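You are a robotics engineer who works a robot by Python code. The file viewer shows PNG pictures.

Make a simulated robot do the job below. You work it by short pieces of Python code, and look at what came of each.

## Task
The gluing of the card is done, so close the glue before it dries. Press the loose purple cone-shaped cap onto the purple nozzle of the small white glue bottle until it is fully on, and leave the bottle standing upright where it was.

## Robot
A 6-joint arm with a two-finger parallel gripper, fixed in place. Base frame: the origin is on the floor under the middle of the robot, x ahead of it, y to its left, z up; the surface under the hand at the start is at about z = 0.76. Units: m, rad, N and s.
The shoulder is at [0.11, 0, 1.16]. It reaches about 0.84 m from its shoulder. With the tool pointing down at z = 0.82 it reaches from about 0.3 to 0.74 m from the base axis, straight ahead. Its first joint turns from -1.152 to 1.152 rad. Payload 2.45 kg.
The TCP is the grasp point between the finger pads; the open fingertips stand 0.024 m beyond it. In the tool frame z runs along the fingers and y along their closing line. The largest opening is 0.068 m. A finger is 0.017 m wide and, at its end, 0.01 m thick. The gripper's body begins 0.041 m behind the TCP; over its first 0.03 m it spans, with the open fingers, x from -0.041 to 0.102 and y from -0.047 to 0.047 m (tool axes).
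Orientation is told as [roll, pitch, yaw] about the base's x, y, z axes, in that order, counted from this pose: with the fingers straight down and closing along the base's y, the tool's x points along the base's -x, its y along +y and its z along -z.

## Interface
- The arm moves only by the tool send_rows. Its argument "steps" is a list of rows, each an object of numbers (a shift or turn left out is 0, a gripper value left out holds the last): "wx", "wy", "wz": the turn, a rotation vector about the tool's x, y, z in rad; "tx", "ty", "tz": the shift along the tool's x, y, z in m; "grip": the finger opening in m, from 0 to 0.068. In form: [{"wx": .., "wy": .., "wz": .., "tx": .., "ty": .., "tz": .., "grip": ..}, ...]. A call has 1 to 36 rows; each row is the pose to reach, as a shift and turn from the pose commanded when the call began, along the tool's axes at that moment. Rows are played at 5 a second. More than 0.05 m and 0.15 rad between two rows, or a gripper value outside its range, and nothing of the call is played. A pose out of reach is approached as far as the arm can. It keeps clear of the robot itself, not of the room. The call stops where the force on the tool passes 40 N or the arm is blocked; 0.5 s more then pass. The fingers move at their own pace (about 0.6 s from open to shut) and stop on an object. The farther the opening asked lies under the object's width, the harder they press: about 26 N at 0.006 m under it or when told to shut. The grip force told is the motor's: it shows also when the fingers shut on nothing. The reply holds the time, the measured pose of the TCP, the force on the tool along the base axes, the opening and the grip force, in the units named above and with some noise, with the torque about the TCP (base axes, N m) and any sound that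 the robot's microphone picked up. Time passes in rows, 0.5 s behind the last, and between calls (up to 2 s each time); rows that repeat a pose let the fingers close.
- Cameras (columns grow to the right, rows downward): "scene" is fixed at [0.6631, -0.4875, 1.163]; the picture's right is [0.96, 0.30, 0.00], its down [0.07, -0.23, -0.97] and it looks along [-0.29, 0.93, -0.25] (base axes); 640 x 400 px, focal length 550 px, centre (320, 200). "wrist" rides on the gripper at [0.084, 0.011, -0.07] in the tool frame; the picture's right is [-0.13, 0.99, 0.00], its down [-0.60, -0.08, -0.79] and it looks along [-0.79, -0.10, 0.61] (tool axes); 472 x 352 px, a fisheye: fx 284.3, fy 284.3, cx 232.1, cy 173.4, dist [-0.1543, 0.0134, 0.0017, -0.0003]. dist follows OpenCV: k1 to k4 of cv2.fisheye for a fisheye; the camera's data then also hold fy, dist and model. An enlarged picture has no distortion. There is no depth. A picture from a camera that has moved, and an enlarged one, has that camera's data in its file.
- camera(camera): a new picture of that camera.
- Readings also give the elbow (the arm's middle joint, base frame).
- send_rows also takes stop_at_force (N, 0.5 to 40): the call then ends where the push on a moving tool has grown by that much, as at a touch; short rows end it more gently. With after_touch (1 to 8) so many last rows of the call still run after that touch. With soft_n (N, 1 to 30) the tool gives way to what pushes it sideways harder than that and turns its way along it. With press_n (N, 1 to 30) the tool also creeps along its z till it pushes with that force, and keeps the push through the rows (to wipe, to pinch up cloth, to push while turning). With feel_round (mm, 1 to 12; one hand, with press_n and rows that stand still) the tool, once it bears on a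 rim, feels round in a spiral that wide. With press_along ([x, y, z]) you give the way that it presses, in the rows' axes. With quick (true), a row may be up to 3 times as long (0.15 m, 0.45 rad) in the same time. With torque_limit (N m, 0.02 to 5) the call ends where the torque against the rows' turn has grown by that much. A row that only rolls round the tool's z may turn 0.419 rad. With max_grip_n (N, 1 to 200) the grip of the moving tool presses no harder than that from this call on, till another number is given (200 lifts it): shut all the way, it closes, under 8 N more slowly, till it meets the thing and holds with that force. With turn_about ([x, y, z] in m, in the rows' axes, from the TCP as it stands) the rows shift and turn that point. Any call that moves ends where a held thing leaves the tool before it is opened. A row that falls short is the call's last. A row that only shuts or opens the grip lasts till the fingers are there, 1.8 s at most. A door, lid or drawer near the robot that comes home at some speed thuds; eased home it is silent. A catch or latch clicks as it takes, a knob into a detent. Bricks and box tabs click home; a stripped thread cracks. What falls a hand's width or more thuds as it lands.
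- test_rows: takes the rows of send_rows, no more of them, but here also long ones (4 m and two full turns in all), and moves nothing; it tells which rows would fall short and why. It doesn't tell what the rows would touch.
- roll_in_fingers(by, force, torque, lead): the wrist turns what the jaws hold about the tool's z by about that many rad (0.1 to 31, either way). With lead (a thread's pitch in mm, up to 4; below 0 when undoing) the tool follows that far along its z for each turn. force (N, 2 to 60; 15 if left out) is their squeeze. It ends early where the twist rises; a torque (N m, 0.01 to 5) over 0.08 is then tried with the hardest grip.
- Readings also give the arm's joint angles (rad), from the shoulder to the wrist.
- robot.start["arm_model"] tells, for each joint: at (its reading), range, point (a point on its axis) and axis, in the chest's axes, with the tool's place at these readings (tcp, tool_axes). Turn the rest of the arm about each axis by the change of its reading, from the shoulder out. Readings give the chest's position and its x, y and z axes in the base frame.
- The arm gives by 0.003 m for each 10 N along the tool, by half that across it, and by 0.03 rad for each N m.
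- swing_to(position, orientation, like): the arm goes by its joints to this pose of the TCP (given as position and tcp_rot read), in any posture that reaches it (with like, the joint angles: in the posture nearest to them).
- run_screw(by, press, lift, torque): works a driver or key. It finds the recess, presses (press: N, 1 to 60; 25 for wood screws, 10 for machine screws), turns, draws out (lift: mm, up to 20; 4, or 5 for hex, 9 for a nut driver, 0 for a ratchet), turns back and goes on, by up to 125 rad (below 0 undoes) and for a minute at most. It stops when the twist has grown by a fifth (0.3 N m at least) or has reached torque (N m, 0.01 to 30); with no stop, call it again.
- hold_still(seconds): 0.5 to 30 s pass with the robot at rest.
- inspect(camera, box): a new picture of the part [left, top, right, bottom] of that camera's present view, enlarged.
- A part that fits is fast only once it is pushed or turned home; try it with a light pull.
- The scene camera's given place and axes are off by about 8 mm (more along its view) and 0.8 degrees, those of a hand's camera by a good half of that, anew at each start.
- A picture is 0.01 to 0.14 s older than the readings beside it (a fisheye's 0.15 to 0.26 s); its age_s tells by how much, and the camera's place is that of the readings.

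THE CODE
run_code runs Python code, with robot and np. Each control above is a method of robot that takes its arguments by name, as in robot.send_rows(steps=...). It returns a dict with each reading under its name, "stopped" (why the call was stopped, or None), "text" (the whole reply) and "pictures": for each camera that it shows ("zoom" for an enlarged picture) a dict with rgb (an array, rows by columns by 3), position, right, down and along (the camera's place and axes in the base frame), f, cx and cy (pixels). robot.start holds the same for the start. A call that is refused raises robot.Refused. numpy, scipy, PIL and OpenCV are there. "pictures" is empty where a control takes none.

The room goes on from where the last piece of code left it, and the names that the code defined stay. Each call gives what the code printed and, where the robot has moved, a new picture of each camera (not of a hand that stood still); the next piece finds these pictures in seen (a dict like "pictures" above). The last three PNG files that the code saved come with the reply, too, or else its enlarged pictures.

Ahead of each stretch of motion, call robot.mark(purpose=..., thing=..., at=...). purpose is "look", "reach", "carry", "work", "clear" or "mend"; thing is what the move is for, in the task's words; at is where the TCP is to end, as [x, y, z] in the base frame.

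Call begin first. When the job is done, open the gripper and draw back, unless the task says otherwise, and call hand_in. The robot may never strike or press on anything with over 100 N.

Request:
begin()

```text
The code runs in /workdir/runs/start0.
t: 0.0
position: [0.4005, 0.2269, 1.0767]
tcp_rot: [-0.001, -0.001, -0.001]
contact_force: [-0.1, 0.5, 0.7]
torque: [0.05, 0.01, 0.0]
gripper_width: 0.0679
grip_force: 0.3
joint angles: [-0.665, 0.215, 0.0, 2.091, 0.0, 0.834, 0.665]
elbow: [0.1825, 0.0582, 1.4625]
chest position: [0.1109, -0.0003, 1.1599]
chest axes: [[1.0, -0.0002, 0.0], [0.0002, 1.0, 0.0], [0.0, 0.0, 1.0]]
at 0 s; pictures: scene, wrist
```

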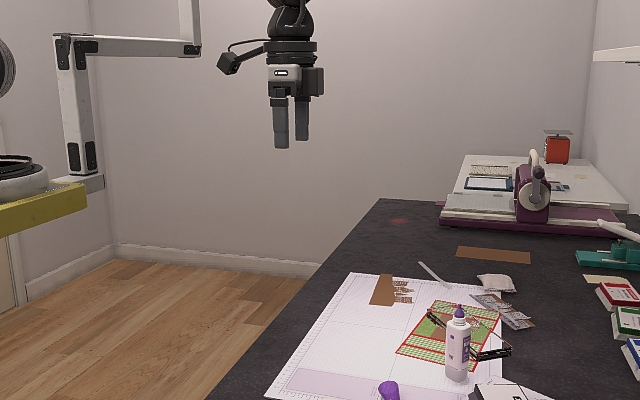

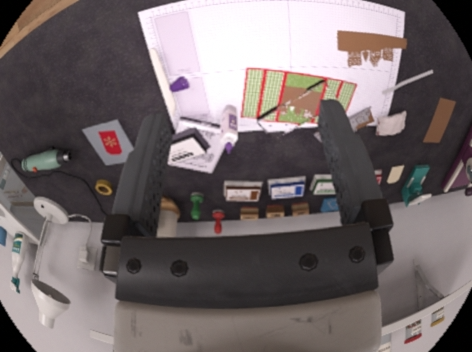

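```python
from PIL import Image
import cv2, json
print(robot.start.keys())
print(robot.start['arm_model'])
for k,p in robot.start['pictures'].items():
    print(k,{a:b for a,b in p.items() if a!='rgb'})
z1=robot.inspect(camera='scene',box=[360,300,520,400])
z2=robot.inspect(camera='wrist',box=[150,60,270,170])
z3=robot.inspect(camera='wrist',box=[155,62,205,102])
for z in (z1,z2,z3):
    print(z['text']); print({a:b for a,b in z['pictures']['zoom'].items() if a!='rgb'}, z['pictures']['zoom']['rgb'].shape)
```

```text
dict_keys(['stopped', 'text', 't', 'position', 'tcp_rot', 'contact_force', 'torque', 'gripper_width', 'grip_force', 'joint angles', 'elbow', 'chest position', 'chest axes', 'pictures', 'arm_model'])
{'at': [-0.66462, 0.21502, 0.0, 2.0916, 0.00017, 0.83392, 0.66427], 'range': [[-1.11701, 1.11701], [-0.31416, 2.70526], [0.0, 0.0], [0.03491, 2.56563], [-2.86234, 2.86234], [-2.00713, 2.00713], [-3.00197, 3.00197]], 'point': [[0.0, 0.0, -0.118], [0.0, 0.0, 0.0], [0.016, 0.0125, 0.0929], [0.0753, 0.059, 0.3034], [0.1545, 0.121, 0.2509], [0.2907, 0.2277, 0.0943], [0.2907, 0.2278, 0.0283]], 'axis': [[0.0, 0.0, -1.0], [-0.6167, 0.7872, 0.0], [0.0, 0.0, 0.0], [-0.6167, 0.7872, 0.0], [0.5835, 0.4571, -0.6712], [-0.6166, 0.7873, 0.0001], [0.0006, 0.0006, -1.0]], 'slides': [False, False, False, False, False, False, False], 'tcp': [0.2908, 0.2278, -0.0827], 'tool_axes': [[-1.0, -0.0002, -0.0006], [-0.0002, 1.0, 0.0006], [0.0006, 0.0006, -1.0]]}
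scene {'position': array([ 0.6631, -0.4875,  1.163 ]), 'right': array([0.9554, 0.2952, 0.    ]), 'down': array([ 0.0725, -0.2347, -0.9694]), 'along': array([-0.2861,  0.9262, -0.2456]), 'f': 549.5, 'cx': 320.0, 'cy': 200.0, 'age_s': 0.08}
wrist {'position': array([0.3174, 0.2388, 1.1484]), 'right': array([1.298e-01, 9.915e-01, 3.000e-04]), 'down': array([ 0.6038, -0.0793,  0.7932]), 'along': array([ 0.7865, -0.1028, -0.609 ]), 'f': 284.3, 'cx': 232.1, 'cy': 173.4, 'fy': 284.3, 'dist': array([-0.1543,  0.0134,  0.0017, -0.0003]), 'model': 'fisheye', 'age_s': 0.226}
4.00 times; it has an f, cx and cy of its own
{'position': array([ 0.6631, -0.4875,  1.163 ]), 'right': array([0.9554, 0.2952, 0.    ]), 'down': array([ 0.0725, -0.2347, -0.9694]), 'along': array([-0.2861,  0.9262, -0.2456]), 'f': 2198.0, 'cx': -160.0, 'cy': -400.0, 'age_s': 0.08} (400, 640, 3)
3.48 times; it has an f, cx and cy of its own
{'position': array([0.3174, 0.2388, 1.1484]), 'right': array([1.298e-01, 9.915e-01, 3.000e-04]), 'down': array([ 0.6038, -0.0793,  0.7932]), 'along': array([ 0.7865, -0.1028, -0.609 ]), 'f': 990.1, 'cx': 326.6, 'cy': 467.6, 'age_s': 0.226} (472, 472, 3)
6.19 times; it has an f, cx and cy of its own
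{'position': array([0.3174, 0.2388, 1.1484]), 'right': array([1.298e-01, 9.915e-01, 3.000e-04]), 'down': array([ 0.6038, -0.0793,  0.7932]), 'along': array([ 0.7865, -0.1028, -0.609 ]), 'f': 1760.8, 'cx': 593.0, 'cy': 855.9, 'age_s': 0.226} (472, 472, 3)
at 0 s; pictures: 002_zoom.png, 003_zoom.png, 004_zoom.png
```

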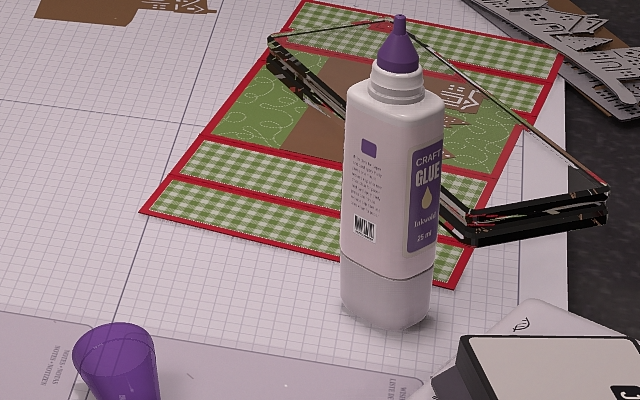

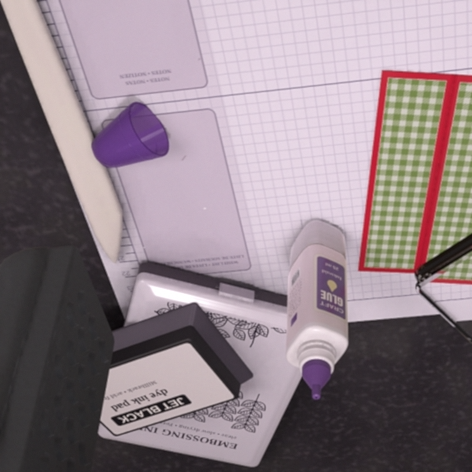

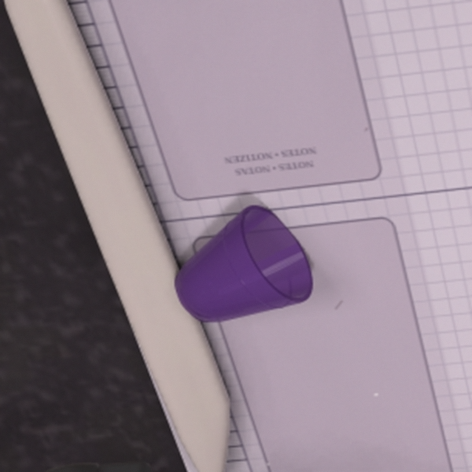

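```python
def ray(p,u,v):
    if p.get('model')=='fisheye':
        K=np.array([[p['f'],0,p['cx']],[0,p['fy'],p['cy']],[0,0,1]])
        x,y=cv2.fisheye.undistortPoints(np.array([[[u,v]]],float),K,np.array(p['dist']))[0,0]
    else:
        x=(u-p['cx'])/p['f']; y=(v-p['cy'])/p['f']
    d=np.array(p['along'])+x*np.array(p['right'])+y*np.array(p['down'])
    return np.array(p['position']),d/np.linalg.norm(d)
def onz(p,u,v,z):
    o,d=ray(p,u,v); return o+d*(z-o[2])/d[2]
def tri(*rs):
    A=np.zeros((3,3));b=np.zeros(3)
    for o,d in rs:
        M=np.eye(3)-np.outer(d,d);A+=M;b+=M@o
    x=np.linalg.solve(A,b)
    return x,[np.linalg.norm(np.cross(x-o,d)) for o,d in rs]
def proj(p,X):
    X=np.atleast_2d(X)-p['position']
    c=np.stack([X@p['right'],X@p['down'],X@p['along']],-1)
    if p.get('model')=='fisheye':
        r=np.hypot(c[:,0],c[:,1]);th=np.arctan2(r,c[:,2]);k=p['dist']
        td=th*(1+k[0]*th**2+k[1]*th**4+k[2]*th**6+k[3]*th**8)
        return np.stack([p['cx']+p['f']*td*c[:,0]/r,p['cy']+p['fy']*td*c[:,1]/r],-1)
    return np.stack([p['cx']+p['f']*c[:,0]/c[:,2],p['cy']+p['f']*c[:,1]/c[:,2]],-1)
np.set_printoptions(precision=4,suppress=True)
S1=z1['pictures']['zoom'];W1=z2['pictures']['zoom'];W2=z3['pictures']['zoom']
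print('nozzle tip',tri(ray(S1,400,16),ray(W1,317,397)))
print('cap mouth',tri(ray(S1,112,350),ray(W2,277,254)))
print('card corner',tri(ray(S1,139,212),ray(W1,383,71)))
print('card corner',tri(ray(S1,453,289),ray(W1,359,270)))
a=robot.inspect(camera='scene',box=[405,295,512,362])
b=robot.inspect(camera='scene',box=[340,333,447,400])
c=robot.inspect(camera='wrist',box=[205,100,260,160])
S2=a['pictures']['zoom'];S3=b['pictures']['zoom'];W3=c['pictures']['zoom']
```

```text
nozzle tip (array([0.6422, 0.1923, 0.8578]), [np.float64(0.0005084397214361235), np.float64(0.0005084397214361647)])
cap mouth (array([0.5629, 0.1274, 0.7611]), [np.float64(0.0005181360839040212), np.float64(0.0005181360839042651)])
card corner (array([0.5543, 0.2326, 0.7509]), [np.float64(0.0001340040363888682), np.float64(0.00013400403638892062)])
card corner (array([0.6648, 0.2109, 0.7519]), [np.float64(0.000836062225688582), np.float64(0.0008360622256884509)])
at 0 s; pictures: 005_zoom.png, 006_zoom.png, 007_zoom.png
```

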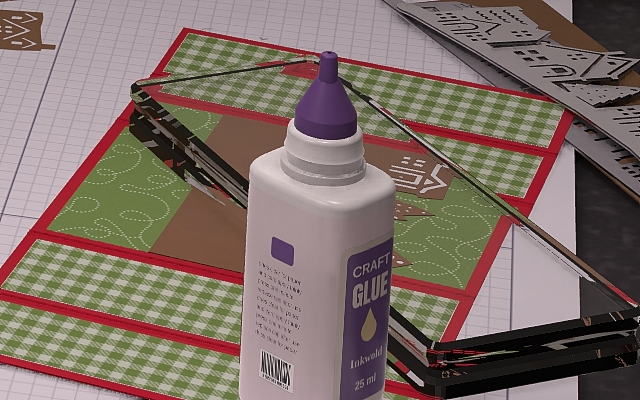

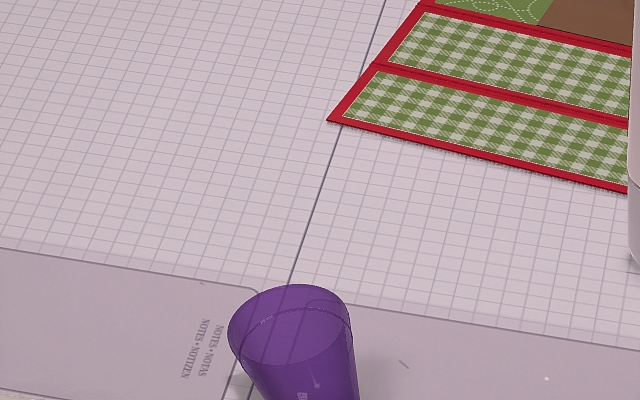

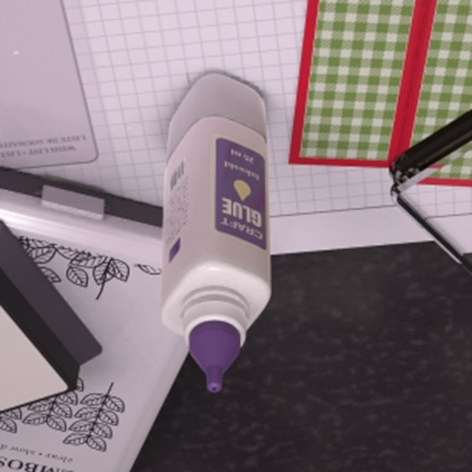

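```python
a=robot.inspect(camera='scene',box=[200,10,360,160]); S4=a['pictures']['zoom']
b=robot.inspect(camera='wrist',box=[10,20,230,240]); W4=b['pictures']['zoom']
c=robot.inspect(camera='scene',box=[240,88,347,155]); S5=c['pictures']['zoom']
W0=robot.start['pictures']['wrist'];S0=robot.start['pictures']['scene']
for n,(u,v) in dict(heatgun=(45,160),redcard=(108,142),tape=(103,186),lampbase=(50,208),folder1=(152,50),folder2=(176,125),inkpad=(188,148)).items():
    print(n,onz(W0,u,v,0.755))
for n,(u,v,z) in dict(m1=(249,206,0.764),m2=(305,303,0.764),t1=(177,274,0.759),t2=(205,321,0.759)).items():
    print(n,onz(W2,u,v,z))
```

```text
heatgun [ 0.6982 -0.3309  0.755 ]
redcard [ 0.6785 -0.0817  0.755 ]
tape [ 0.8355 -0.1828  0.755 ]
lampbase [ 0.9468 -0.5266  0.755 ]
folder1 [0.4888 0.0878 0.755 ]
folder2 [0.6608 0.0858 0.755 ]
inkpad [0.7282 0.0933 0.755 ]
m1 [0.5468 0.1249 0.764 ]
m2 [0.5753 0.1313 0.764 ]
t1 [0.566  0.0999 0.759 ]
t2 [0.5806 0.1027 0.759 ]
at 0 s; pictures: 008_zoom.png, 009_zoom.png, 010_zoom.png
```

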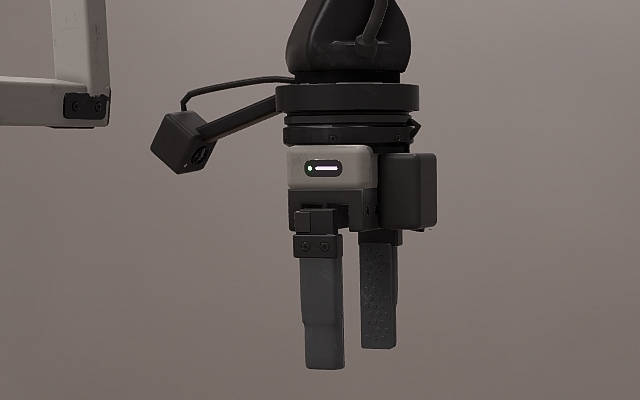

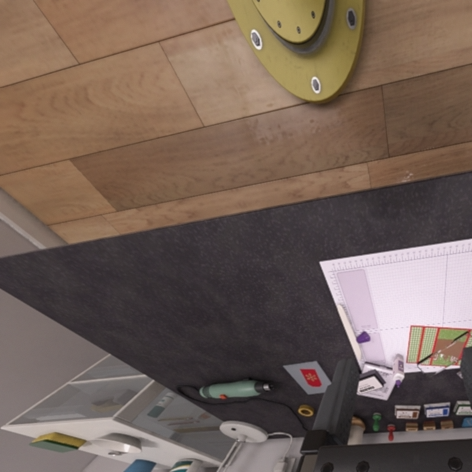

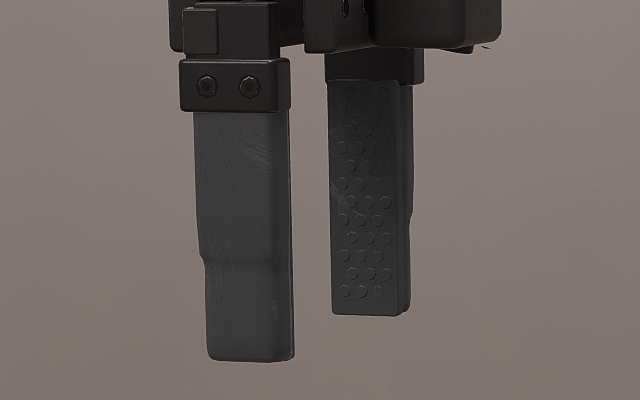

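```python
from scipy.spatial.transform import Rotation as Rot
from scipy.optimize import least_squares
R0=np.diag([-1.,1,-1])
def Rof(rpy): return Rot.from_euler('xyz',rpy).as_matrix()@R0
def rpyof(R): return Rot.from_matrix(R@R0.T).as_euler('xyz')
p0=np.array(robot.start['position']);Rs=Rof(robot.start['tcp_rot'])
for sy in (1,-1):
  for sx in (1,-1):
    for yy in (0.034,0.044):
      X=p0+Rs@np.array([sx*0.0085,sy*yy,0.024]); print(sx,sy*yy,proj(S5,X),proj(W0,X))
print(Rs.T@(W0['position']-p0),Rs.T@W0['right'],Rs.T@W0['down'],Rs.T@W0['along'])
def purple(img):
    f=cv2.GaussianBlur(img.astype(np.float32),(0,0),0.8)
    return ((f[...,2]+f[...,0])/2-f[...,1])/(f.mean(-1)+10)
def capcont(p,seed,thr=0.25):
    m=(purple(p['rgb'])>thr).astype(np.uint8)
    m=cv2.morphologyEx(m,cv2.MORPH_CLOSE,np.ones((5,5),np.uint8))
    cs,_=cv2.findContours(m,cv2.RETR_EXTERNAL,cv2.CHAIN_APPROX_NONE)
    c=max(cs,key=lambda c:cv2.pointPolygonTest(c,(float(seed[0]),float(seed[1])),True))[:,0].astype(float)
    h,w=m.shape
    return c[(c[:,0]>1)&(c[:,0]<w-2)&(c[:,1]>1)&(c[:,1]<h-2)]
def circ(c,a,r,n=72):
    a=a/np.linalg.norm(a);u=np.cross(a,[0.3,0.2,1]);u/=np.linalg.norm(u);v=np.cross(a,u)
    t=np.linspace(0,2*np.pi,n,endpoint=False)
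    return c+r*(np.outer(np.cos(t),u)+np.outer(np.sin(t),v))
def hull(p,P): return cv2.convexHull(proj(p,P).astype(np.float32))
def sd(h,pts): return np.array([cv2.pointPolygonTest(h,(float(x),float(y)),True) for x,y in pts])
def conepts(m,a,R,r,L,f=0.002):
    return np.vstack([circ(m,a,R),circ(m-a*(L-f),a,r+(R-r)*f/L),circ(m-a*(L-0.3*f),a,r-0.2*f),circ(m-a*L,a,r-f)])
def unpack(x):
    m=x[:3];yaw,R,r,L=x[3:7];el=np.arctan2(R-r,L)
    return m,np.array([np.cos(el)*np.cos(yaw),np.cos(el)*np.sin(yaw),np.sin(el)]),R,r,L
views=[(W2,capcont(W2,(230,270))),(S3,capcont(S3,(300,360)))]
def res(x): 
    P=conepts(*unpack(x)); return np.concatenate([sd(hull(p,P),c[::3]) for p,c in views])
x0=np.array([0.5629,0.1274,0.7611,np.radians(112),0.0133,0.008,0.03])
s=least_squares(res,x0,diff_step=1e-3,x_scale=[.001,.001,.001,.05,.001,.001,.001],loss='soft_l1')
print(s.x,np.degrees(s.x[3]),unpack(s.x),np.std(s.fun))
ims=[]
for p,c in views:
    im=p['rgb'].copy();m,a,R,r,L=unpack(s.x)
    cv2.polylines(im,[hull(p,conepts(m,a,R,r,L)).round().astype(int)],True,(0,255,0),1)
    cv2.polylines(im,[proj(p,circ(m,a,R)).round().astype(int)],True,(255,255,0),1)
    ims.append(im)
Image.fromarray(np.hstack([cv2.resize(ims[0][170:370,140:340],None,fx=3,fy=3),cv2.resize(ims[1][200:400,200:400],None,fx=3,fy=3)])).save('fit.png')
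```

```text
1 0.034 [[321.8165 305.4799]] [[304.9438  98.1162]]
1 0.044 [[335.6495 300.1502]] [[326.2346  97.5688]]
-1 0.034 [[388.0311 308.2904]] [[303.5988 126.0786]]
-1 0.044 [[401.1838 302.8958]] [[323.2982 125.0881]]
1 -0.034 [[218.5047 345.2847]] [[153.3469 113.6626]]
1 -0.044 [[201.7991 351.7212]] [[134.421  117.0484]]
-1 -0.034 [[289.7411 348.6041]] [[163.7217 139.0284]]
-1 -0.044 [[273.8378 355.1268]] [[145.7509 141.4416]]
[ 0.083   0.0117 -0.0718] [-0.1288  0.9916 -0.0012] [-0.6047 -0.0795 -0.7925] [-0.786  -0.1014  0.6099]
[0.5638 0.1264 0.7609 1.9827 0.013  0.0073 0.0281] 113.5991489523362 (array([0.5638, 0.1264, 0.7609]), array([-0.3925,  0.8983,  0.1975]), np.float64(0.012974760231287474), np.float64(0.007310758269964906), np.float64(0.0281209817545396)) 2.5392017067596138
at 0 s; pictures: fit.png
```

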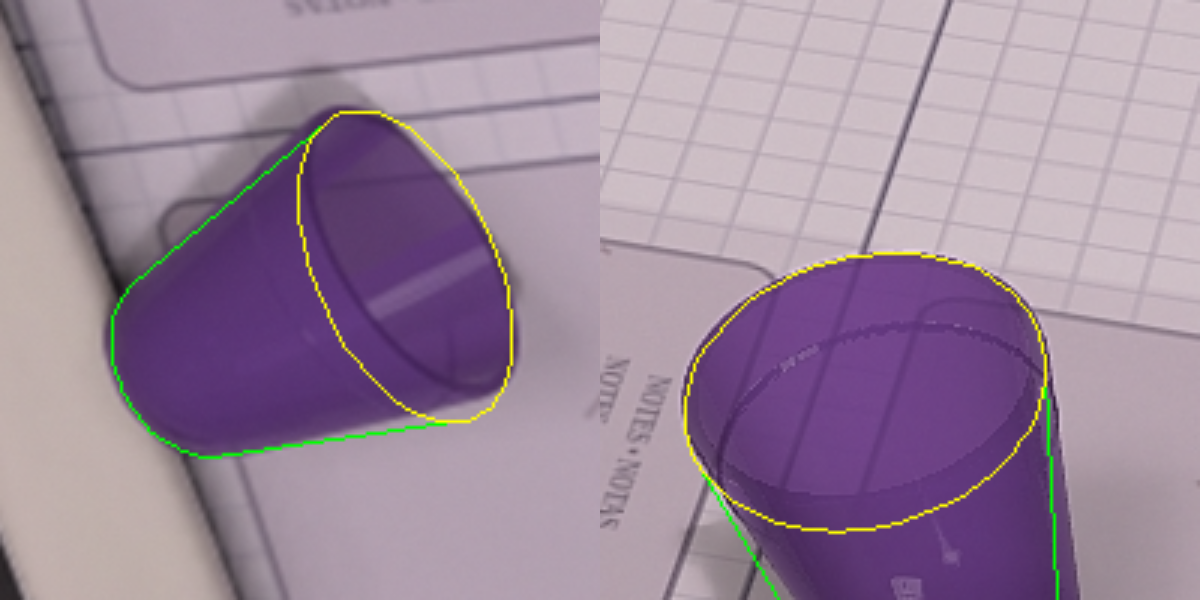

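```python
def enh(im,lo=0,hi=160,g=0.8):
    return (np.clip((im.astype(float)-lo)/(hi-lo),0,1)**g*255).astype(np.uint8)
def up(im,k): return cv2.resize(im,None,fx=k,fy=k,interpolation=cv2.INTER_CUBIC)
def avg(camera,box,n=6):
    ps=[robot.inspect(camera=camera,box=box)['pictures']['zoom'] for _ in range(n)]
    p=dict(ps[0]);p['rgb']=np.mean([q['rgb'] for q in ps],0).round().astype(np.uint8)
    for k in ('position','right','down','along'): p[k]=np.mean([q[k] for q in ps],0)
    return p
Image.fromarray(np.hstack([up(enh(W2['rgb'][190:340,165:325],10,170),4),up(enh(S3['rgb'][250:400,215:375],10,170),4)])).save('cap.png')
Image.fromarray(up(S2['rgb'][35:235,230:420],4)).save('neck.png')
Image.fromarray(up(enh(S5['rgb'][250:380,180:440],10,130),4)).save('fing.png')
```

```text
at 0 s; pictures: cap.png, neck.png, fing.png
```

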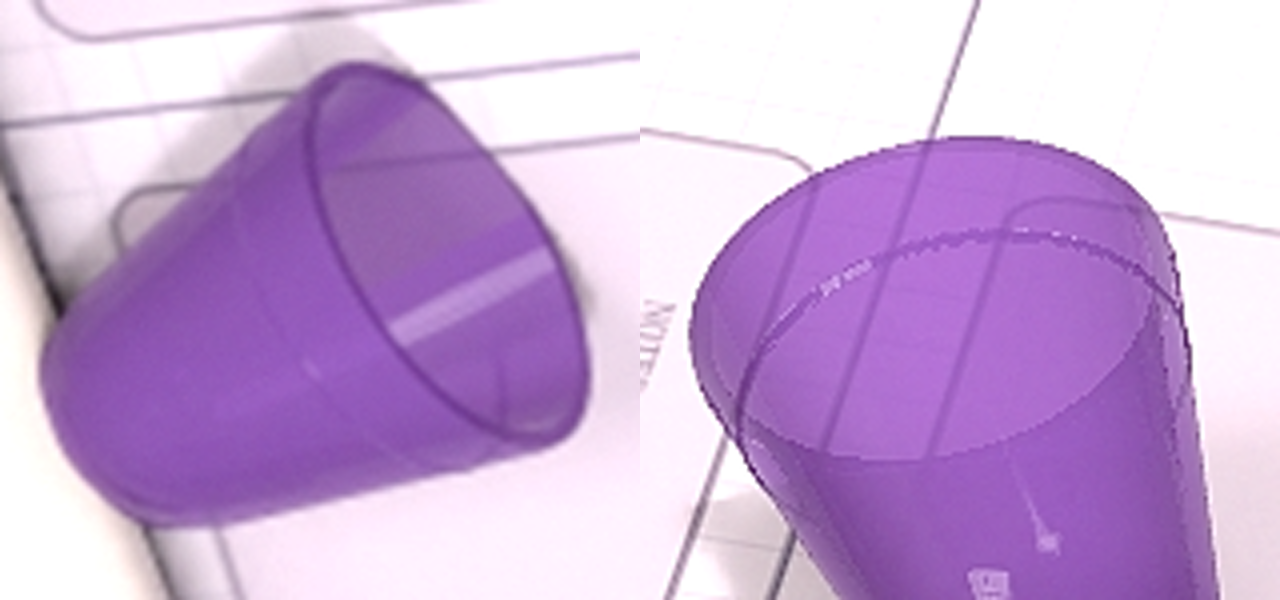

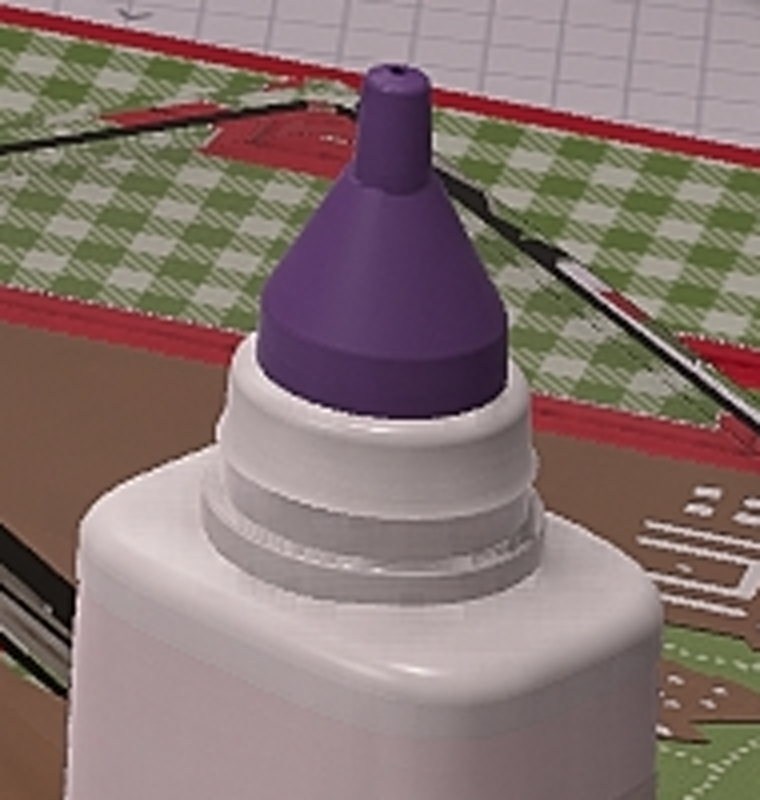

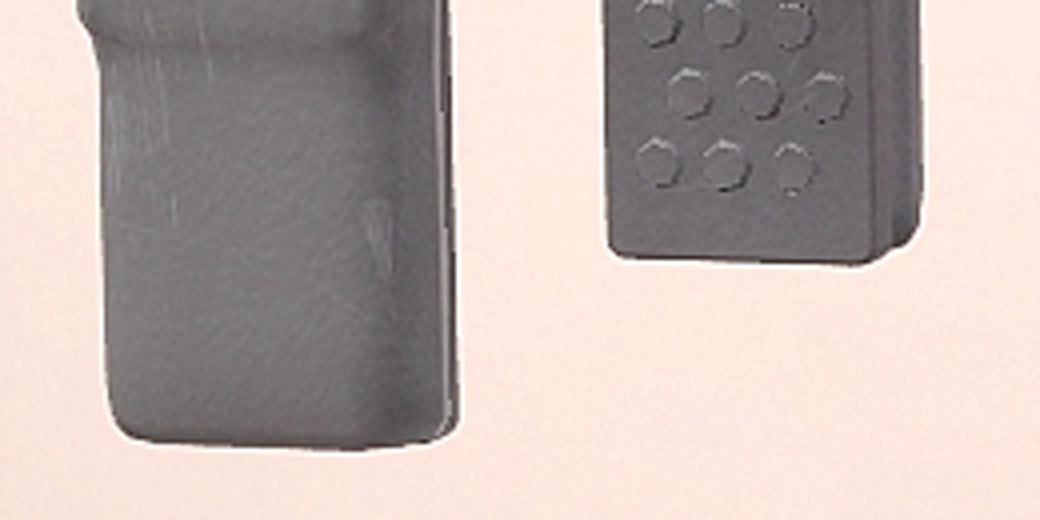

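```python
def crop2(pts,off,k): return (np.array(pts,float)+0.5)/k-0.5+np.array(off)
rimW=crop2([(355,61),(400,72),(450,122),(520,210),(570,290),(590,365),(580,425),(540,446),(490,435),(440,408),(385,350),(335,260),(305,170),(305,110),(325,72)],(165,190),4)
skW=crop2([(232,190),(255,290),(312,372),(370,430),(440,468)],(165,190),4)
rimS=crop2([(691,330),(720,250),(800,185),(900,143),(970,137),(1060,150),(1130,190),(1165,235)],(215-160,250),4)
skS=crop2([(738,410),(760,345),(840,280),(940,240),(1010,232),(1100,248),(1170,295)],(215-160,250),4)
def axis(yaw,el): return np.array([np.cos(el)*np.cos(yaw),np.cos(el)*np.sin(yaw),np.sin(el)])
def cappts(m,a,R,r,L,sk,f=0.0015,R2=None):
    R2=R if R2 is None else R2
    return np.vstack([circ(m,a,R),circ(m-a*sk,a,R2),circ(m-a*(L-f),a,r+(R-r)*f/(L-sk)),circ(m-a*(L-0.3*f),a,r-0.2*f),circ(m-a*L,a,r-f)])
zc=0.761
def res(x):
    x=x.copy();out=[]
    a=axis(*np.radians(x[4:6]));R,r,L,sk,R2=x[6:11]/1000
    for (p,c),m,rim,skp in zip(views,([x[0]/1000,x[1]/1000,zc],[x[2]/1000,x[3]/1000,zc+x[11]/1000]),(rimW,rimS),(skW,skS)):
        m=np.array(m)
        out+=[0.5*sd(hull(p,cappts(m,a,R,r,L,sk,R2=R2)),c[::4]),sd(hull(p,circ(m,a,R)),rim),sd(hull(p,circ(m-a*sk,a,R2)),skp)]
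    return np.concatenate(out+[[x[11]/5]])
def lsq(f,x0,h=0.05,**k):
    J=lambda x: np.stack([(f(x+h*e)-f(x-h*e))/(2*h) for e in np.eye(len(x))],1)
    return least_squares(f,np.array(x0,float),jac=J,**k)
s=lsq(res,[563,127,563,127,113,12,13,7,28,5,13,0],loss='soft_l1')
print(s.x,np.std(s.fun)); fit0=s.x.copy()
# neck profile from scene
tip=tri(ray(S2,*crop2([(398,72)],(230,35),4)[0]),ray(W3,215,387));print(tip);tip=tip[0]
dep=(tip-S2['position'])@S2['along']
def h_front(u,v,r):
    o,d=ray(S2,*crop2([(u,v)],(230,35),4)[0]); hd=np.linalg.norm((tip-o)[:2])-r
    return (o+d*hd/np.linalg.norm(d[:2]))[2]
for n,w,(u,v) in [('spout base',76,(392,192)),('cone base',248,(378,358)),('nozzle base',250,(376,416)),('collar bottom',312,(370,516)),('ring top',340,(366,575)),('ring bottom',340,(365,603))]:
    r=w/4/S2['f']*(dep+0.004)/2; print(n,round(2*r,4),round(h_front(u,v,r)-tip[2],4))
```

```text
[562.162  126.9612 566.2183 113.1534 114.5463   5.4119  12.6013   7.1792
  27.602    6.0792  11.4666   8.0427] 1.1617457627965915
(array([0.642 , 0.1922, 0.8578]), [np.float64(0.0008030042030313392), np.float64(0.0008030042030313631)])
spout base 0.0041 -0.0054
cone base 0.0135 -0.013
nozzle base 0.0136 -0.0164
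collar bottom 0.017 -0.0215
ring top 0.0185 -0.0246
ring bottom 0.0185 -0.0262
at 0 s; pictures: none, as the robot has not moved
```

```python
ez=np.array([0,0,1.])
def Rgrasp(yaw,th):
    h=np.array([np.cos(yaw),np.sin(yaw),0]);z=np.sin(th)*h-np.cos(th)*ez;x=np.cos(th)*h+np.sin(th)*ez
    return np.stack([x,np.cross(z,x),z],1)
def Rplace(yaw,ph):
    h=np.array([np.cos(yaw),np.sin(yaw),0]);z=np.sin(ph)*h-np.cos(ph)*ez;x=-np.cos(ph)*h-np.sin(ph)*ez
    return np.stack([x,np.cross(z,x),z],1)
cmd=dict(p=p0.copy(),R=R0.copy(),g=0.068)
def row(p,R,g=None):
    t=cmd['R'].T@(p-cmd['p']);w=Rot.from_matrix(cmd['R'].T@R).as_rotvec()
    r=dict(tx=t[0],ty=t[1],tz=t[2],wx=w[0],wy=w[1],wz=w[2])
    if g is not None:r['grip']=g
    return {k:float(v) for k,v in r.items()}
def slerp(Ra,Rb,s): return Ra@Rot.from_rotvec(s*Rot.from_matrix(Ra.T@Rb).as_rotvec()).as_matrix()
ease=lambda s:0.5-0.5*np.cos(np.pi*np.clip(s,0,1))
def line(p,R,n,g=None):
    return [row(cmd['p']+(p-cmd['p'])*ease(i/n),slerp(cmd['R'],R,ease(i/n)),None if g is None else cmd['g']+(g-cmd['g'])*ease(i/n)) for i in range(1,n+1)]
yaw=np.radians(114.5);th=np.radians(40)
Rg=Rgrasp(yaw,th);h=np.array([np.cos(yaw),np.sin(yaw),0])
tipc=np.array([0.5625,0.127,0.762])-0.011*h
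pg=tipc-0.024*Rg[:,2]
ppre=pg-0.03*Rg[:,2]+0.03*ez
print(pg,ppre,rpyof(Rg))
Rp=Rplace(np.radians(20),np.radians(61))
pp=tip+0.02*ez-0.02*Rp[:,2]
print(robot.test_rows(steps=line(ppre,Rg,18,0.038))['text'])
print(robot.test_rows(steps=[row(ppre,Rg),row(pg,Rg),row(pg+0.12*ez,Rg),row(pp,Rp),row(pp-0.035*ez,Rp)])['text'])
WF0=avg('wrist',[110,85,200,175],3);WF1=avg('wrist',[290,80,380,170],3)
WA=avg('wrist',[130,0,290,160],3);WB=avg('wrist',[230,0,410,160],3)
SA=avg('scene',[330,262,550,400],3)
Image.fromarray(np.hstack([enh(WF0['rgb'],0,200,0.6),enh(WF1['rgb'],0,200,0.6)])).save('wf.png')
Image.fromarray(np.hstack([WA['rgb'],WB['rgb']])).save('wab.png')
```

```text
[0.5735 0.103  0.7804] [0.5815 0.0854 0.8334] [ 0.      0.6981 -1.1432]
every row is in reach
would fall short: row 4, 5 (row 4: joint 4 at its end (1 is at the shoulder); short by 0.029 m and 0.646 rad; another posture of the arm reaches the last pose)
at 0 s; pictures: scene, wrist, wf.png, wab.png
```

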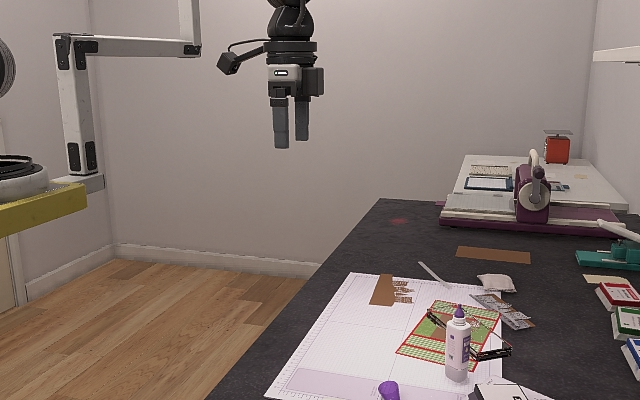

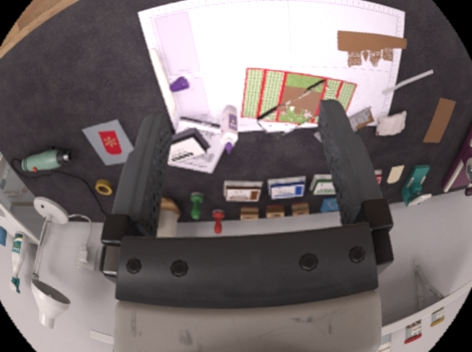

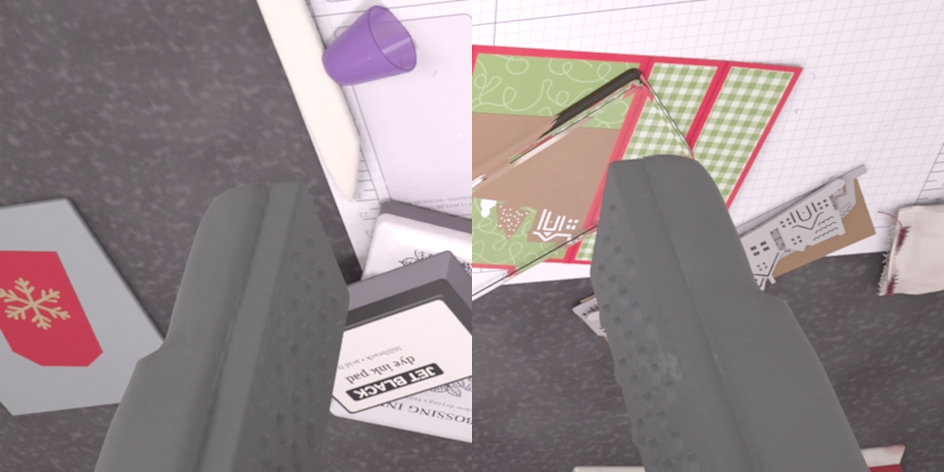

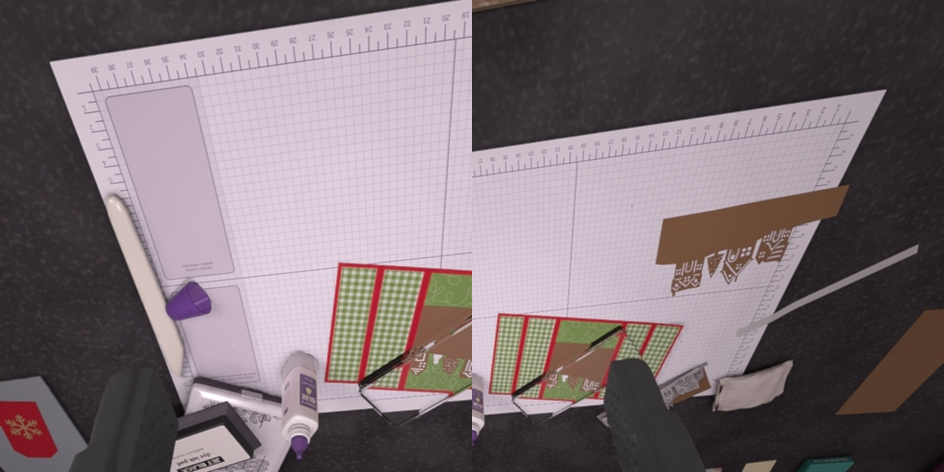

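```python
am=robot.start['arm_model'];chest=np.array(robot.start['chest position'])
def fk(q,pts=False):
    R=np.eye(3);t=np.zeros(3);P=[]
    for i in range(7):
        ax=np.array(am['axis'][i]);pt=np.array(am['point'][i]);P.append(R@pt+t+chest)
        if not ax.any():continue
        Ri=Rot.from_rotvec(ax/np.linalg.norm(ax)*(q[i]-am['at'][i])).as_matrix()
        t=t+R@(pt-Ri@pt);R=R@Ri
    if pts:return np.array(P)
    return R@np.array(am['tcp'])+t+chest,R@np.array(am['tool_axes']).T
def ik(p,R,q0):
    def f(x):
        pp,RR=fk(np.insert(x,2,0));return np.r_[(pp-p)*3,Rot.from_matrix(RR.T@R).as_rotvec()]
    s=least_squares(f,np.delete(q0,2));return np.insert(s.x,2,0)
q=np.array(am['at'])
for i in range(1,19): q=ik(p0+(pg-p0)*i/18,slerp(R0,Rg,i/18),q)
qg=q.copy();print('grasp',qg, fk(qg,True)[[3,5]])
for yw in (-45,-30,-20,-10):
    Rp=Rplace(np.radians(yw),np.radians(61));pp=tip+0.02*ez-0.02*Rp[:,2];q=qg.copy();Q=[]
    for i in range(1,21):
        q=ik(pg+(pp-pg)*i/20+0.06*ez*np.sin(np.pi*i/20),slerp(Rg,Rp,i/20),q);Q.append(q)
    Q=np.array(Q);print(yw,Q[-1],'min pitch',Q[:,5].min(),'max step',np.abs(np.diff(Q,axis=0)).max(),ik(pp-0.035*ez,Rp,q))
    print(robot.test_rows(steps=[row(ppre,Rg),row(pg,Rg),row(pg+0.12*ez,Rg),row(pp,Rp),row(pp-0.035*ez,Rp)])['text'])
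for uv in [(270,40),(392,17),(607,188),(468,215)]: print(onz(S1,*uv,0.765))
```

```text
grasp [0.0003 1.3529 0.     1.2727 0.7643 1.0065 0.56  ] [[ 0.4264 -0.0004  1.2003]
 [ 0.6206 -0.0006  0.916 ]]
-45 [-0.655   1.2055  0.      1.3634 -1.3804  1.0823  2.4876] min pitch 0.5122850953160295 max step 0.1812200855809244 [-0.655   1.3018  0.      1.292  -1.3936  1.0778  2.5154]
every row is in reach
-30 [-0.6305  1.1262  0.      1.567  -1.7062  0.9391  2.6284] min pitch 0.38825327984606267 max step 0.2411663364061472 [-0.6305  1.2242  0.      1.5003 -1.7287  0.9437  2.6666]
every row is in reach
-20 [-0.5981  1.087   0.      1.6773 -1.9662  0.8775  2.7424] min pitch 0.292933108341417 max step 0.3219514223289278 [-0.5981  1.1869  0.      1.6118 -1.992   0.8912  2.7832]
every row is in reach
-10 [-0.552   1.0577  0.      1.7661 -2.2506  0.8433  2.8601] min pitch 0.1964832525368753 max step 0.48975307342332064 [-0.552   1.1598  0.      1.7009 -2.2753  0.8669  2.8978]
every row is in reach
[0.5864 0.3607 0.765 ]
[0.6331 0.3982 0.765 ]
[0.7157 0.2743 0.765 ]
[0.6686 0.2401 0.765 ]
at 0 s; pictures: scene, wrist
```

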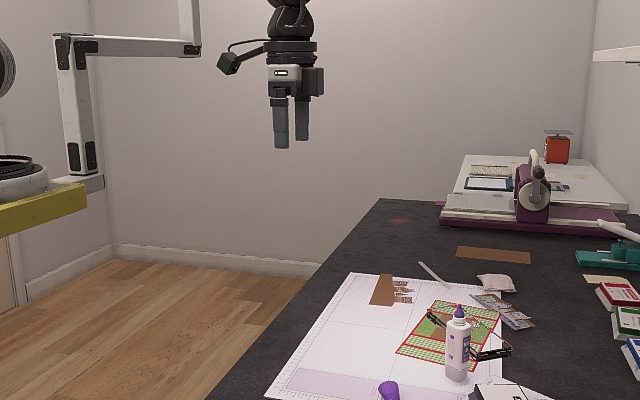

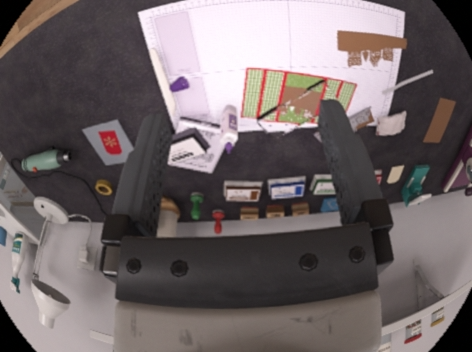

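```python
def go(rows,p,R,g=None,**k):
    r=robot.send_rows(steps=rows,**k);print(r['text'])
    if r['stopped']: cmd['p']=np.array(r['position']);cmd['R']=Rof(r['tcp_rot'])
    else: cmd['p']=p.copy();cmd['R']=R.copy()
    if g is not None:cmd['g']=g
    print('cmd',p,rpyof(R));return r
robot.mark(purpose='reach',thing='purple cone-shaped cap',at=pg.tolist())
r1=go(line(ppre,Rg,18,0.037),ppre,Rg,0.037)
```

```text
t: 4.0
position: [0.5819, 0.0855, 0.8333]
tcp_rot: [-0.004, 0.701, -1.142]
contact_force: [-1.1, 0.0, -0.5]
torque: [-0.01, 0.0, 0.0]
gripper_width: 0.0391
grip_force: 0.0
joint angles: [0.033, 1.227, 0.0, 1.335, 0.717, 1.07, 0.595]
elbow: [0.4185, -0.0124, 1.2412]
joints allow a turn about the tool's z of: [2.269, -3.491]
chest position: [0.1109, -0.0003, 1.1599]
chest axes: [[1.0, 0.0, 0.0], [0.0, 1.0, 0.0], [0.0, 0.0, 1.0]]
cmd [0.5815 0.0854 0.8334] [ 0.      0.6981 -1.1432]
at 4 s; pictures: scene, wrist
```

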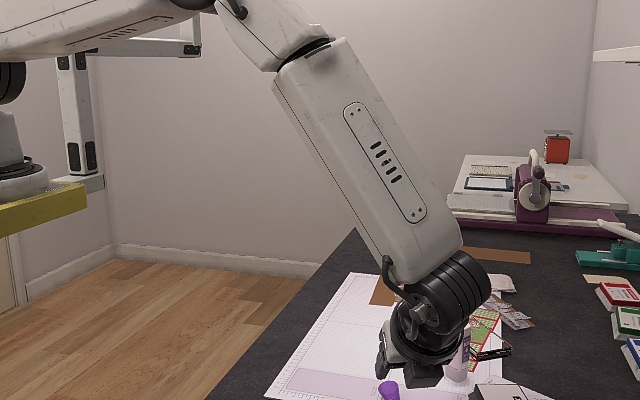

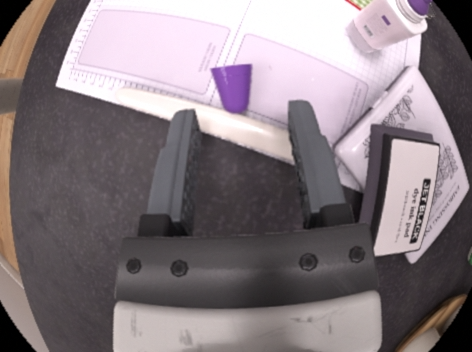

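```python
V0=seen['wrist']
V1=avg('wrist',[192,48,272,128],4)
V2=avg('wrist',[160,20,340,180],4)
V3=avg('wrist',[45,0,245,130],4)
V4=avg('wrist',[310,0,450,130],4)
Image.fromarray(up(V1['rgb'],2)).save('v1.png');Image.fromarray(up(V2['rgb'],2)).save('v2.png');Image.fromarray(up(np.hstack([V3['rgb'],V4['rgb']]),2)).save('v3.png')
for p in (V0,V1,V2,V3,V4):print({a:b for a,b in p.items() if a!='rgb'})
```

```text
{'position': array([0.5844, 0.1089, 0.9405]), 'right': array([ 0.9422,  0.3237, -0.0868]), 'down': array([ 0.335 , -0.9171,  0.2161]), 'along': array([-0.0096, -0.2327, -0.9725]), 'f': 284.3, 'cx': 232.1, 'cy': 173.4, 'fy': 284.3, 'dist': array([-0.1543,  0.0134,  0.0017, -0.0003]), 'model': 'fisheye', 'age_s': 0.213}
{'position': array([0.5844, 0.1089, 0.9405]), 'right': array([ 0.9422,  0.3237, -0.0868]), 'down': array([ 0.335 , -0.9171,  0.2161]), 'along': array([-0.0096, -0.2327, -0.9725]), 'f': 1414.1, 'cx': 236.5, 'cy': 700.7, 'age_s': 0.213}
{'position': array([0.5844, 0.1089, 0.9405]), 'right': array([ 0.9422,  0.3237, -0.0868]), 'down': array([ 0.335 , -0.9171,  0.2161]), 'along': array([-0.0096, -0.2327, -0.9725]), 'f': 582.4, 'cx': 181.9, 'cy': 434.4, 'age_s': 0.213}
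{'position': array([0.5844, 0.1089, 0.9405]), 'right': array([ 0.9422,  0.3237, -0.0868]), 'down': array([ 0.335 , -0.9171,  0.2161]), 'along': array([-0.0096, -0.2327, -0.9725]), 'f': 344.2, 'cx': 452.2, 'cy': 472.1, 'age_s': 0.213}
{'position': array([0.5844, 0.1089, 0.9405]), 'right': array([ 0.9422,  0.3237, -0.0868]), 'down': array([ 0.335 , -0.9171,  0.2161]), 'along': array([-0.0096, -0.2327, -0.9725]), 'f': 237.9, 'cx': -38.3, 'cy': 509.9, 'age_s': 0.213}
at 4 s; pictures: v1.png, v2.png, v3.png
```

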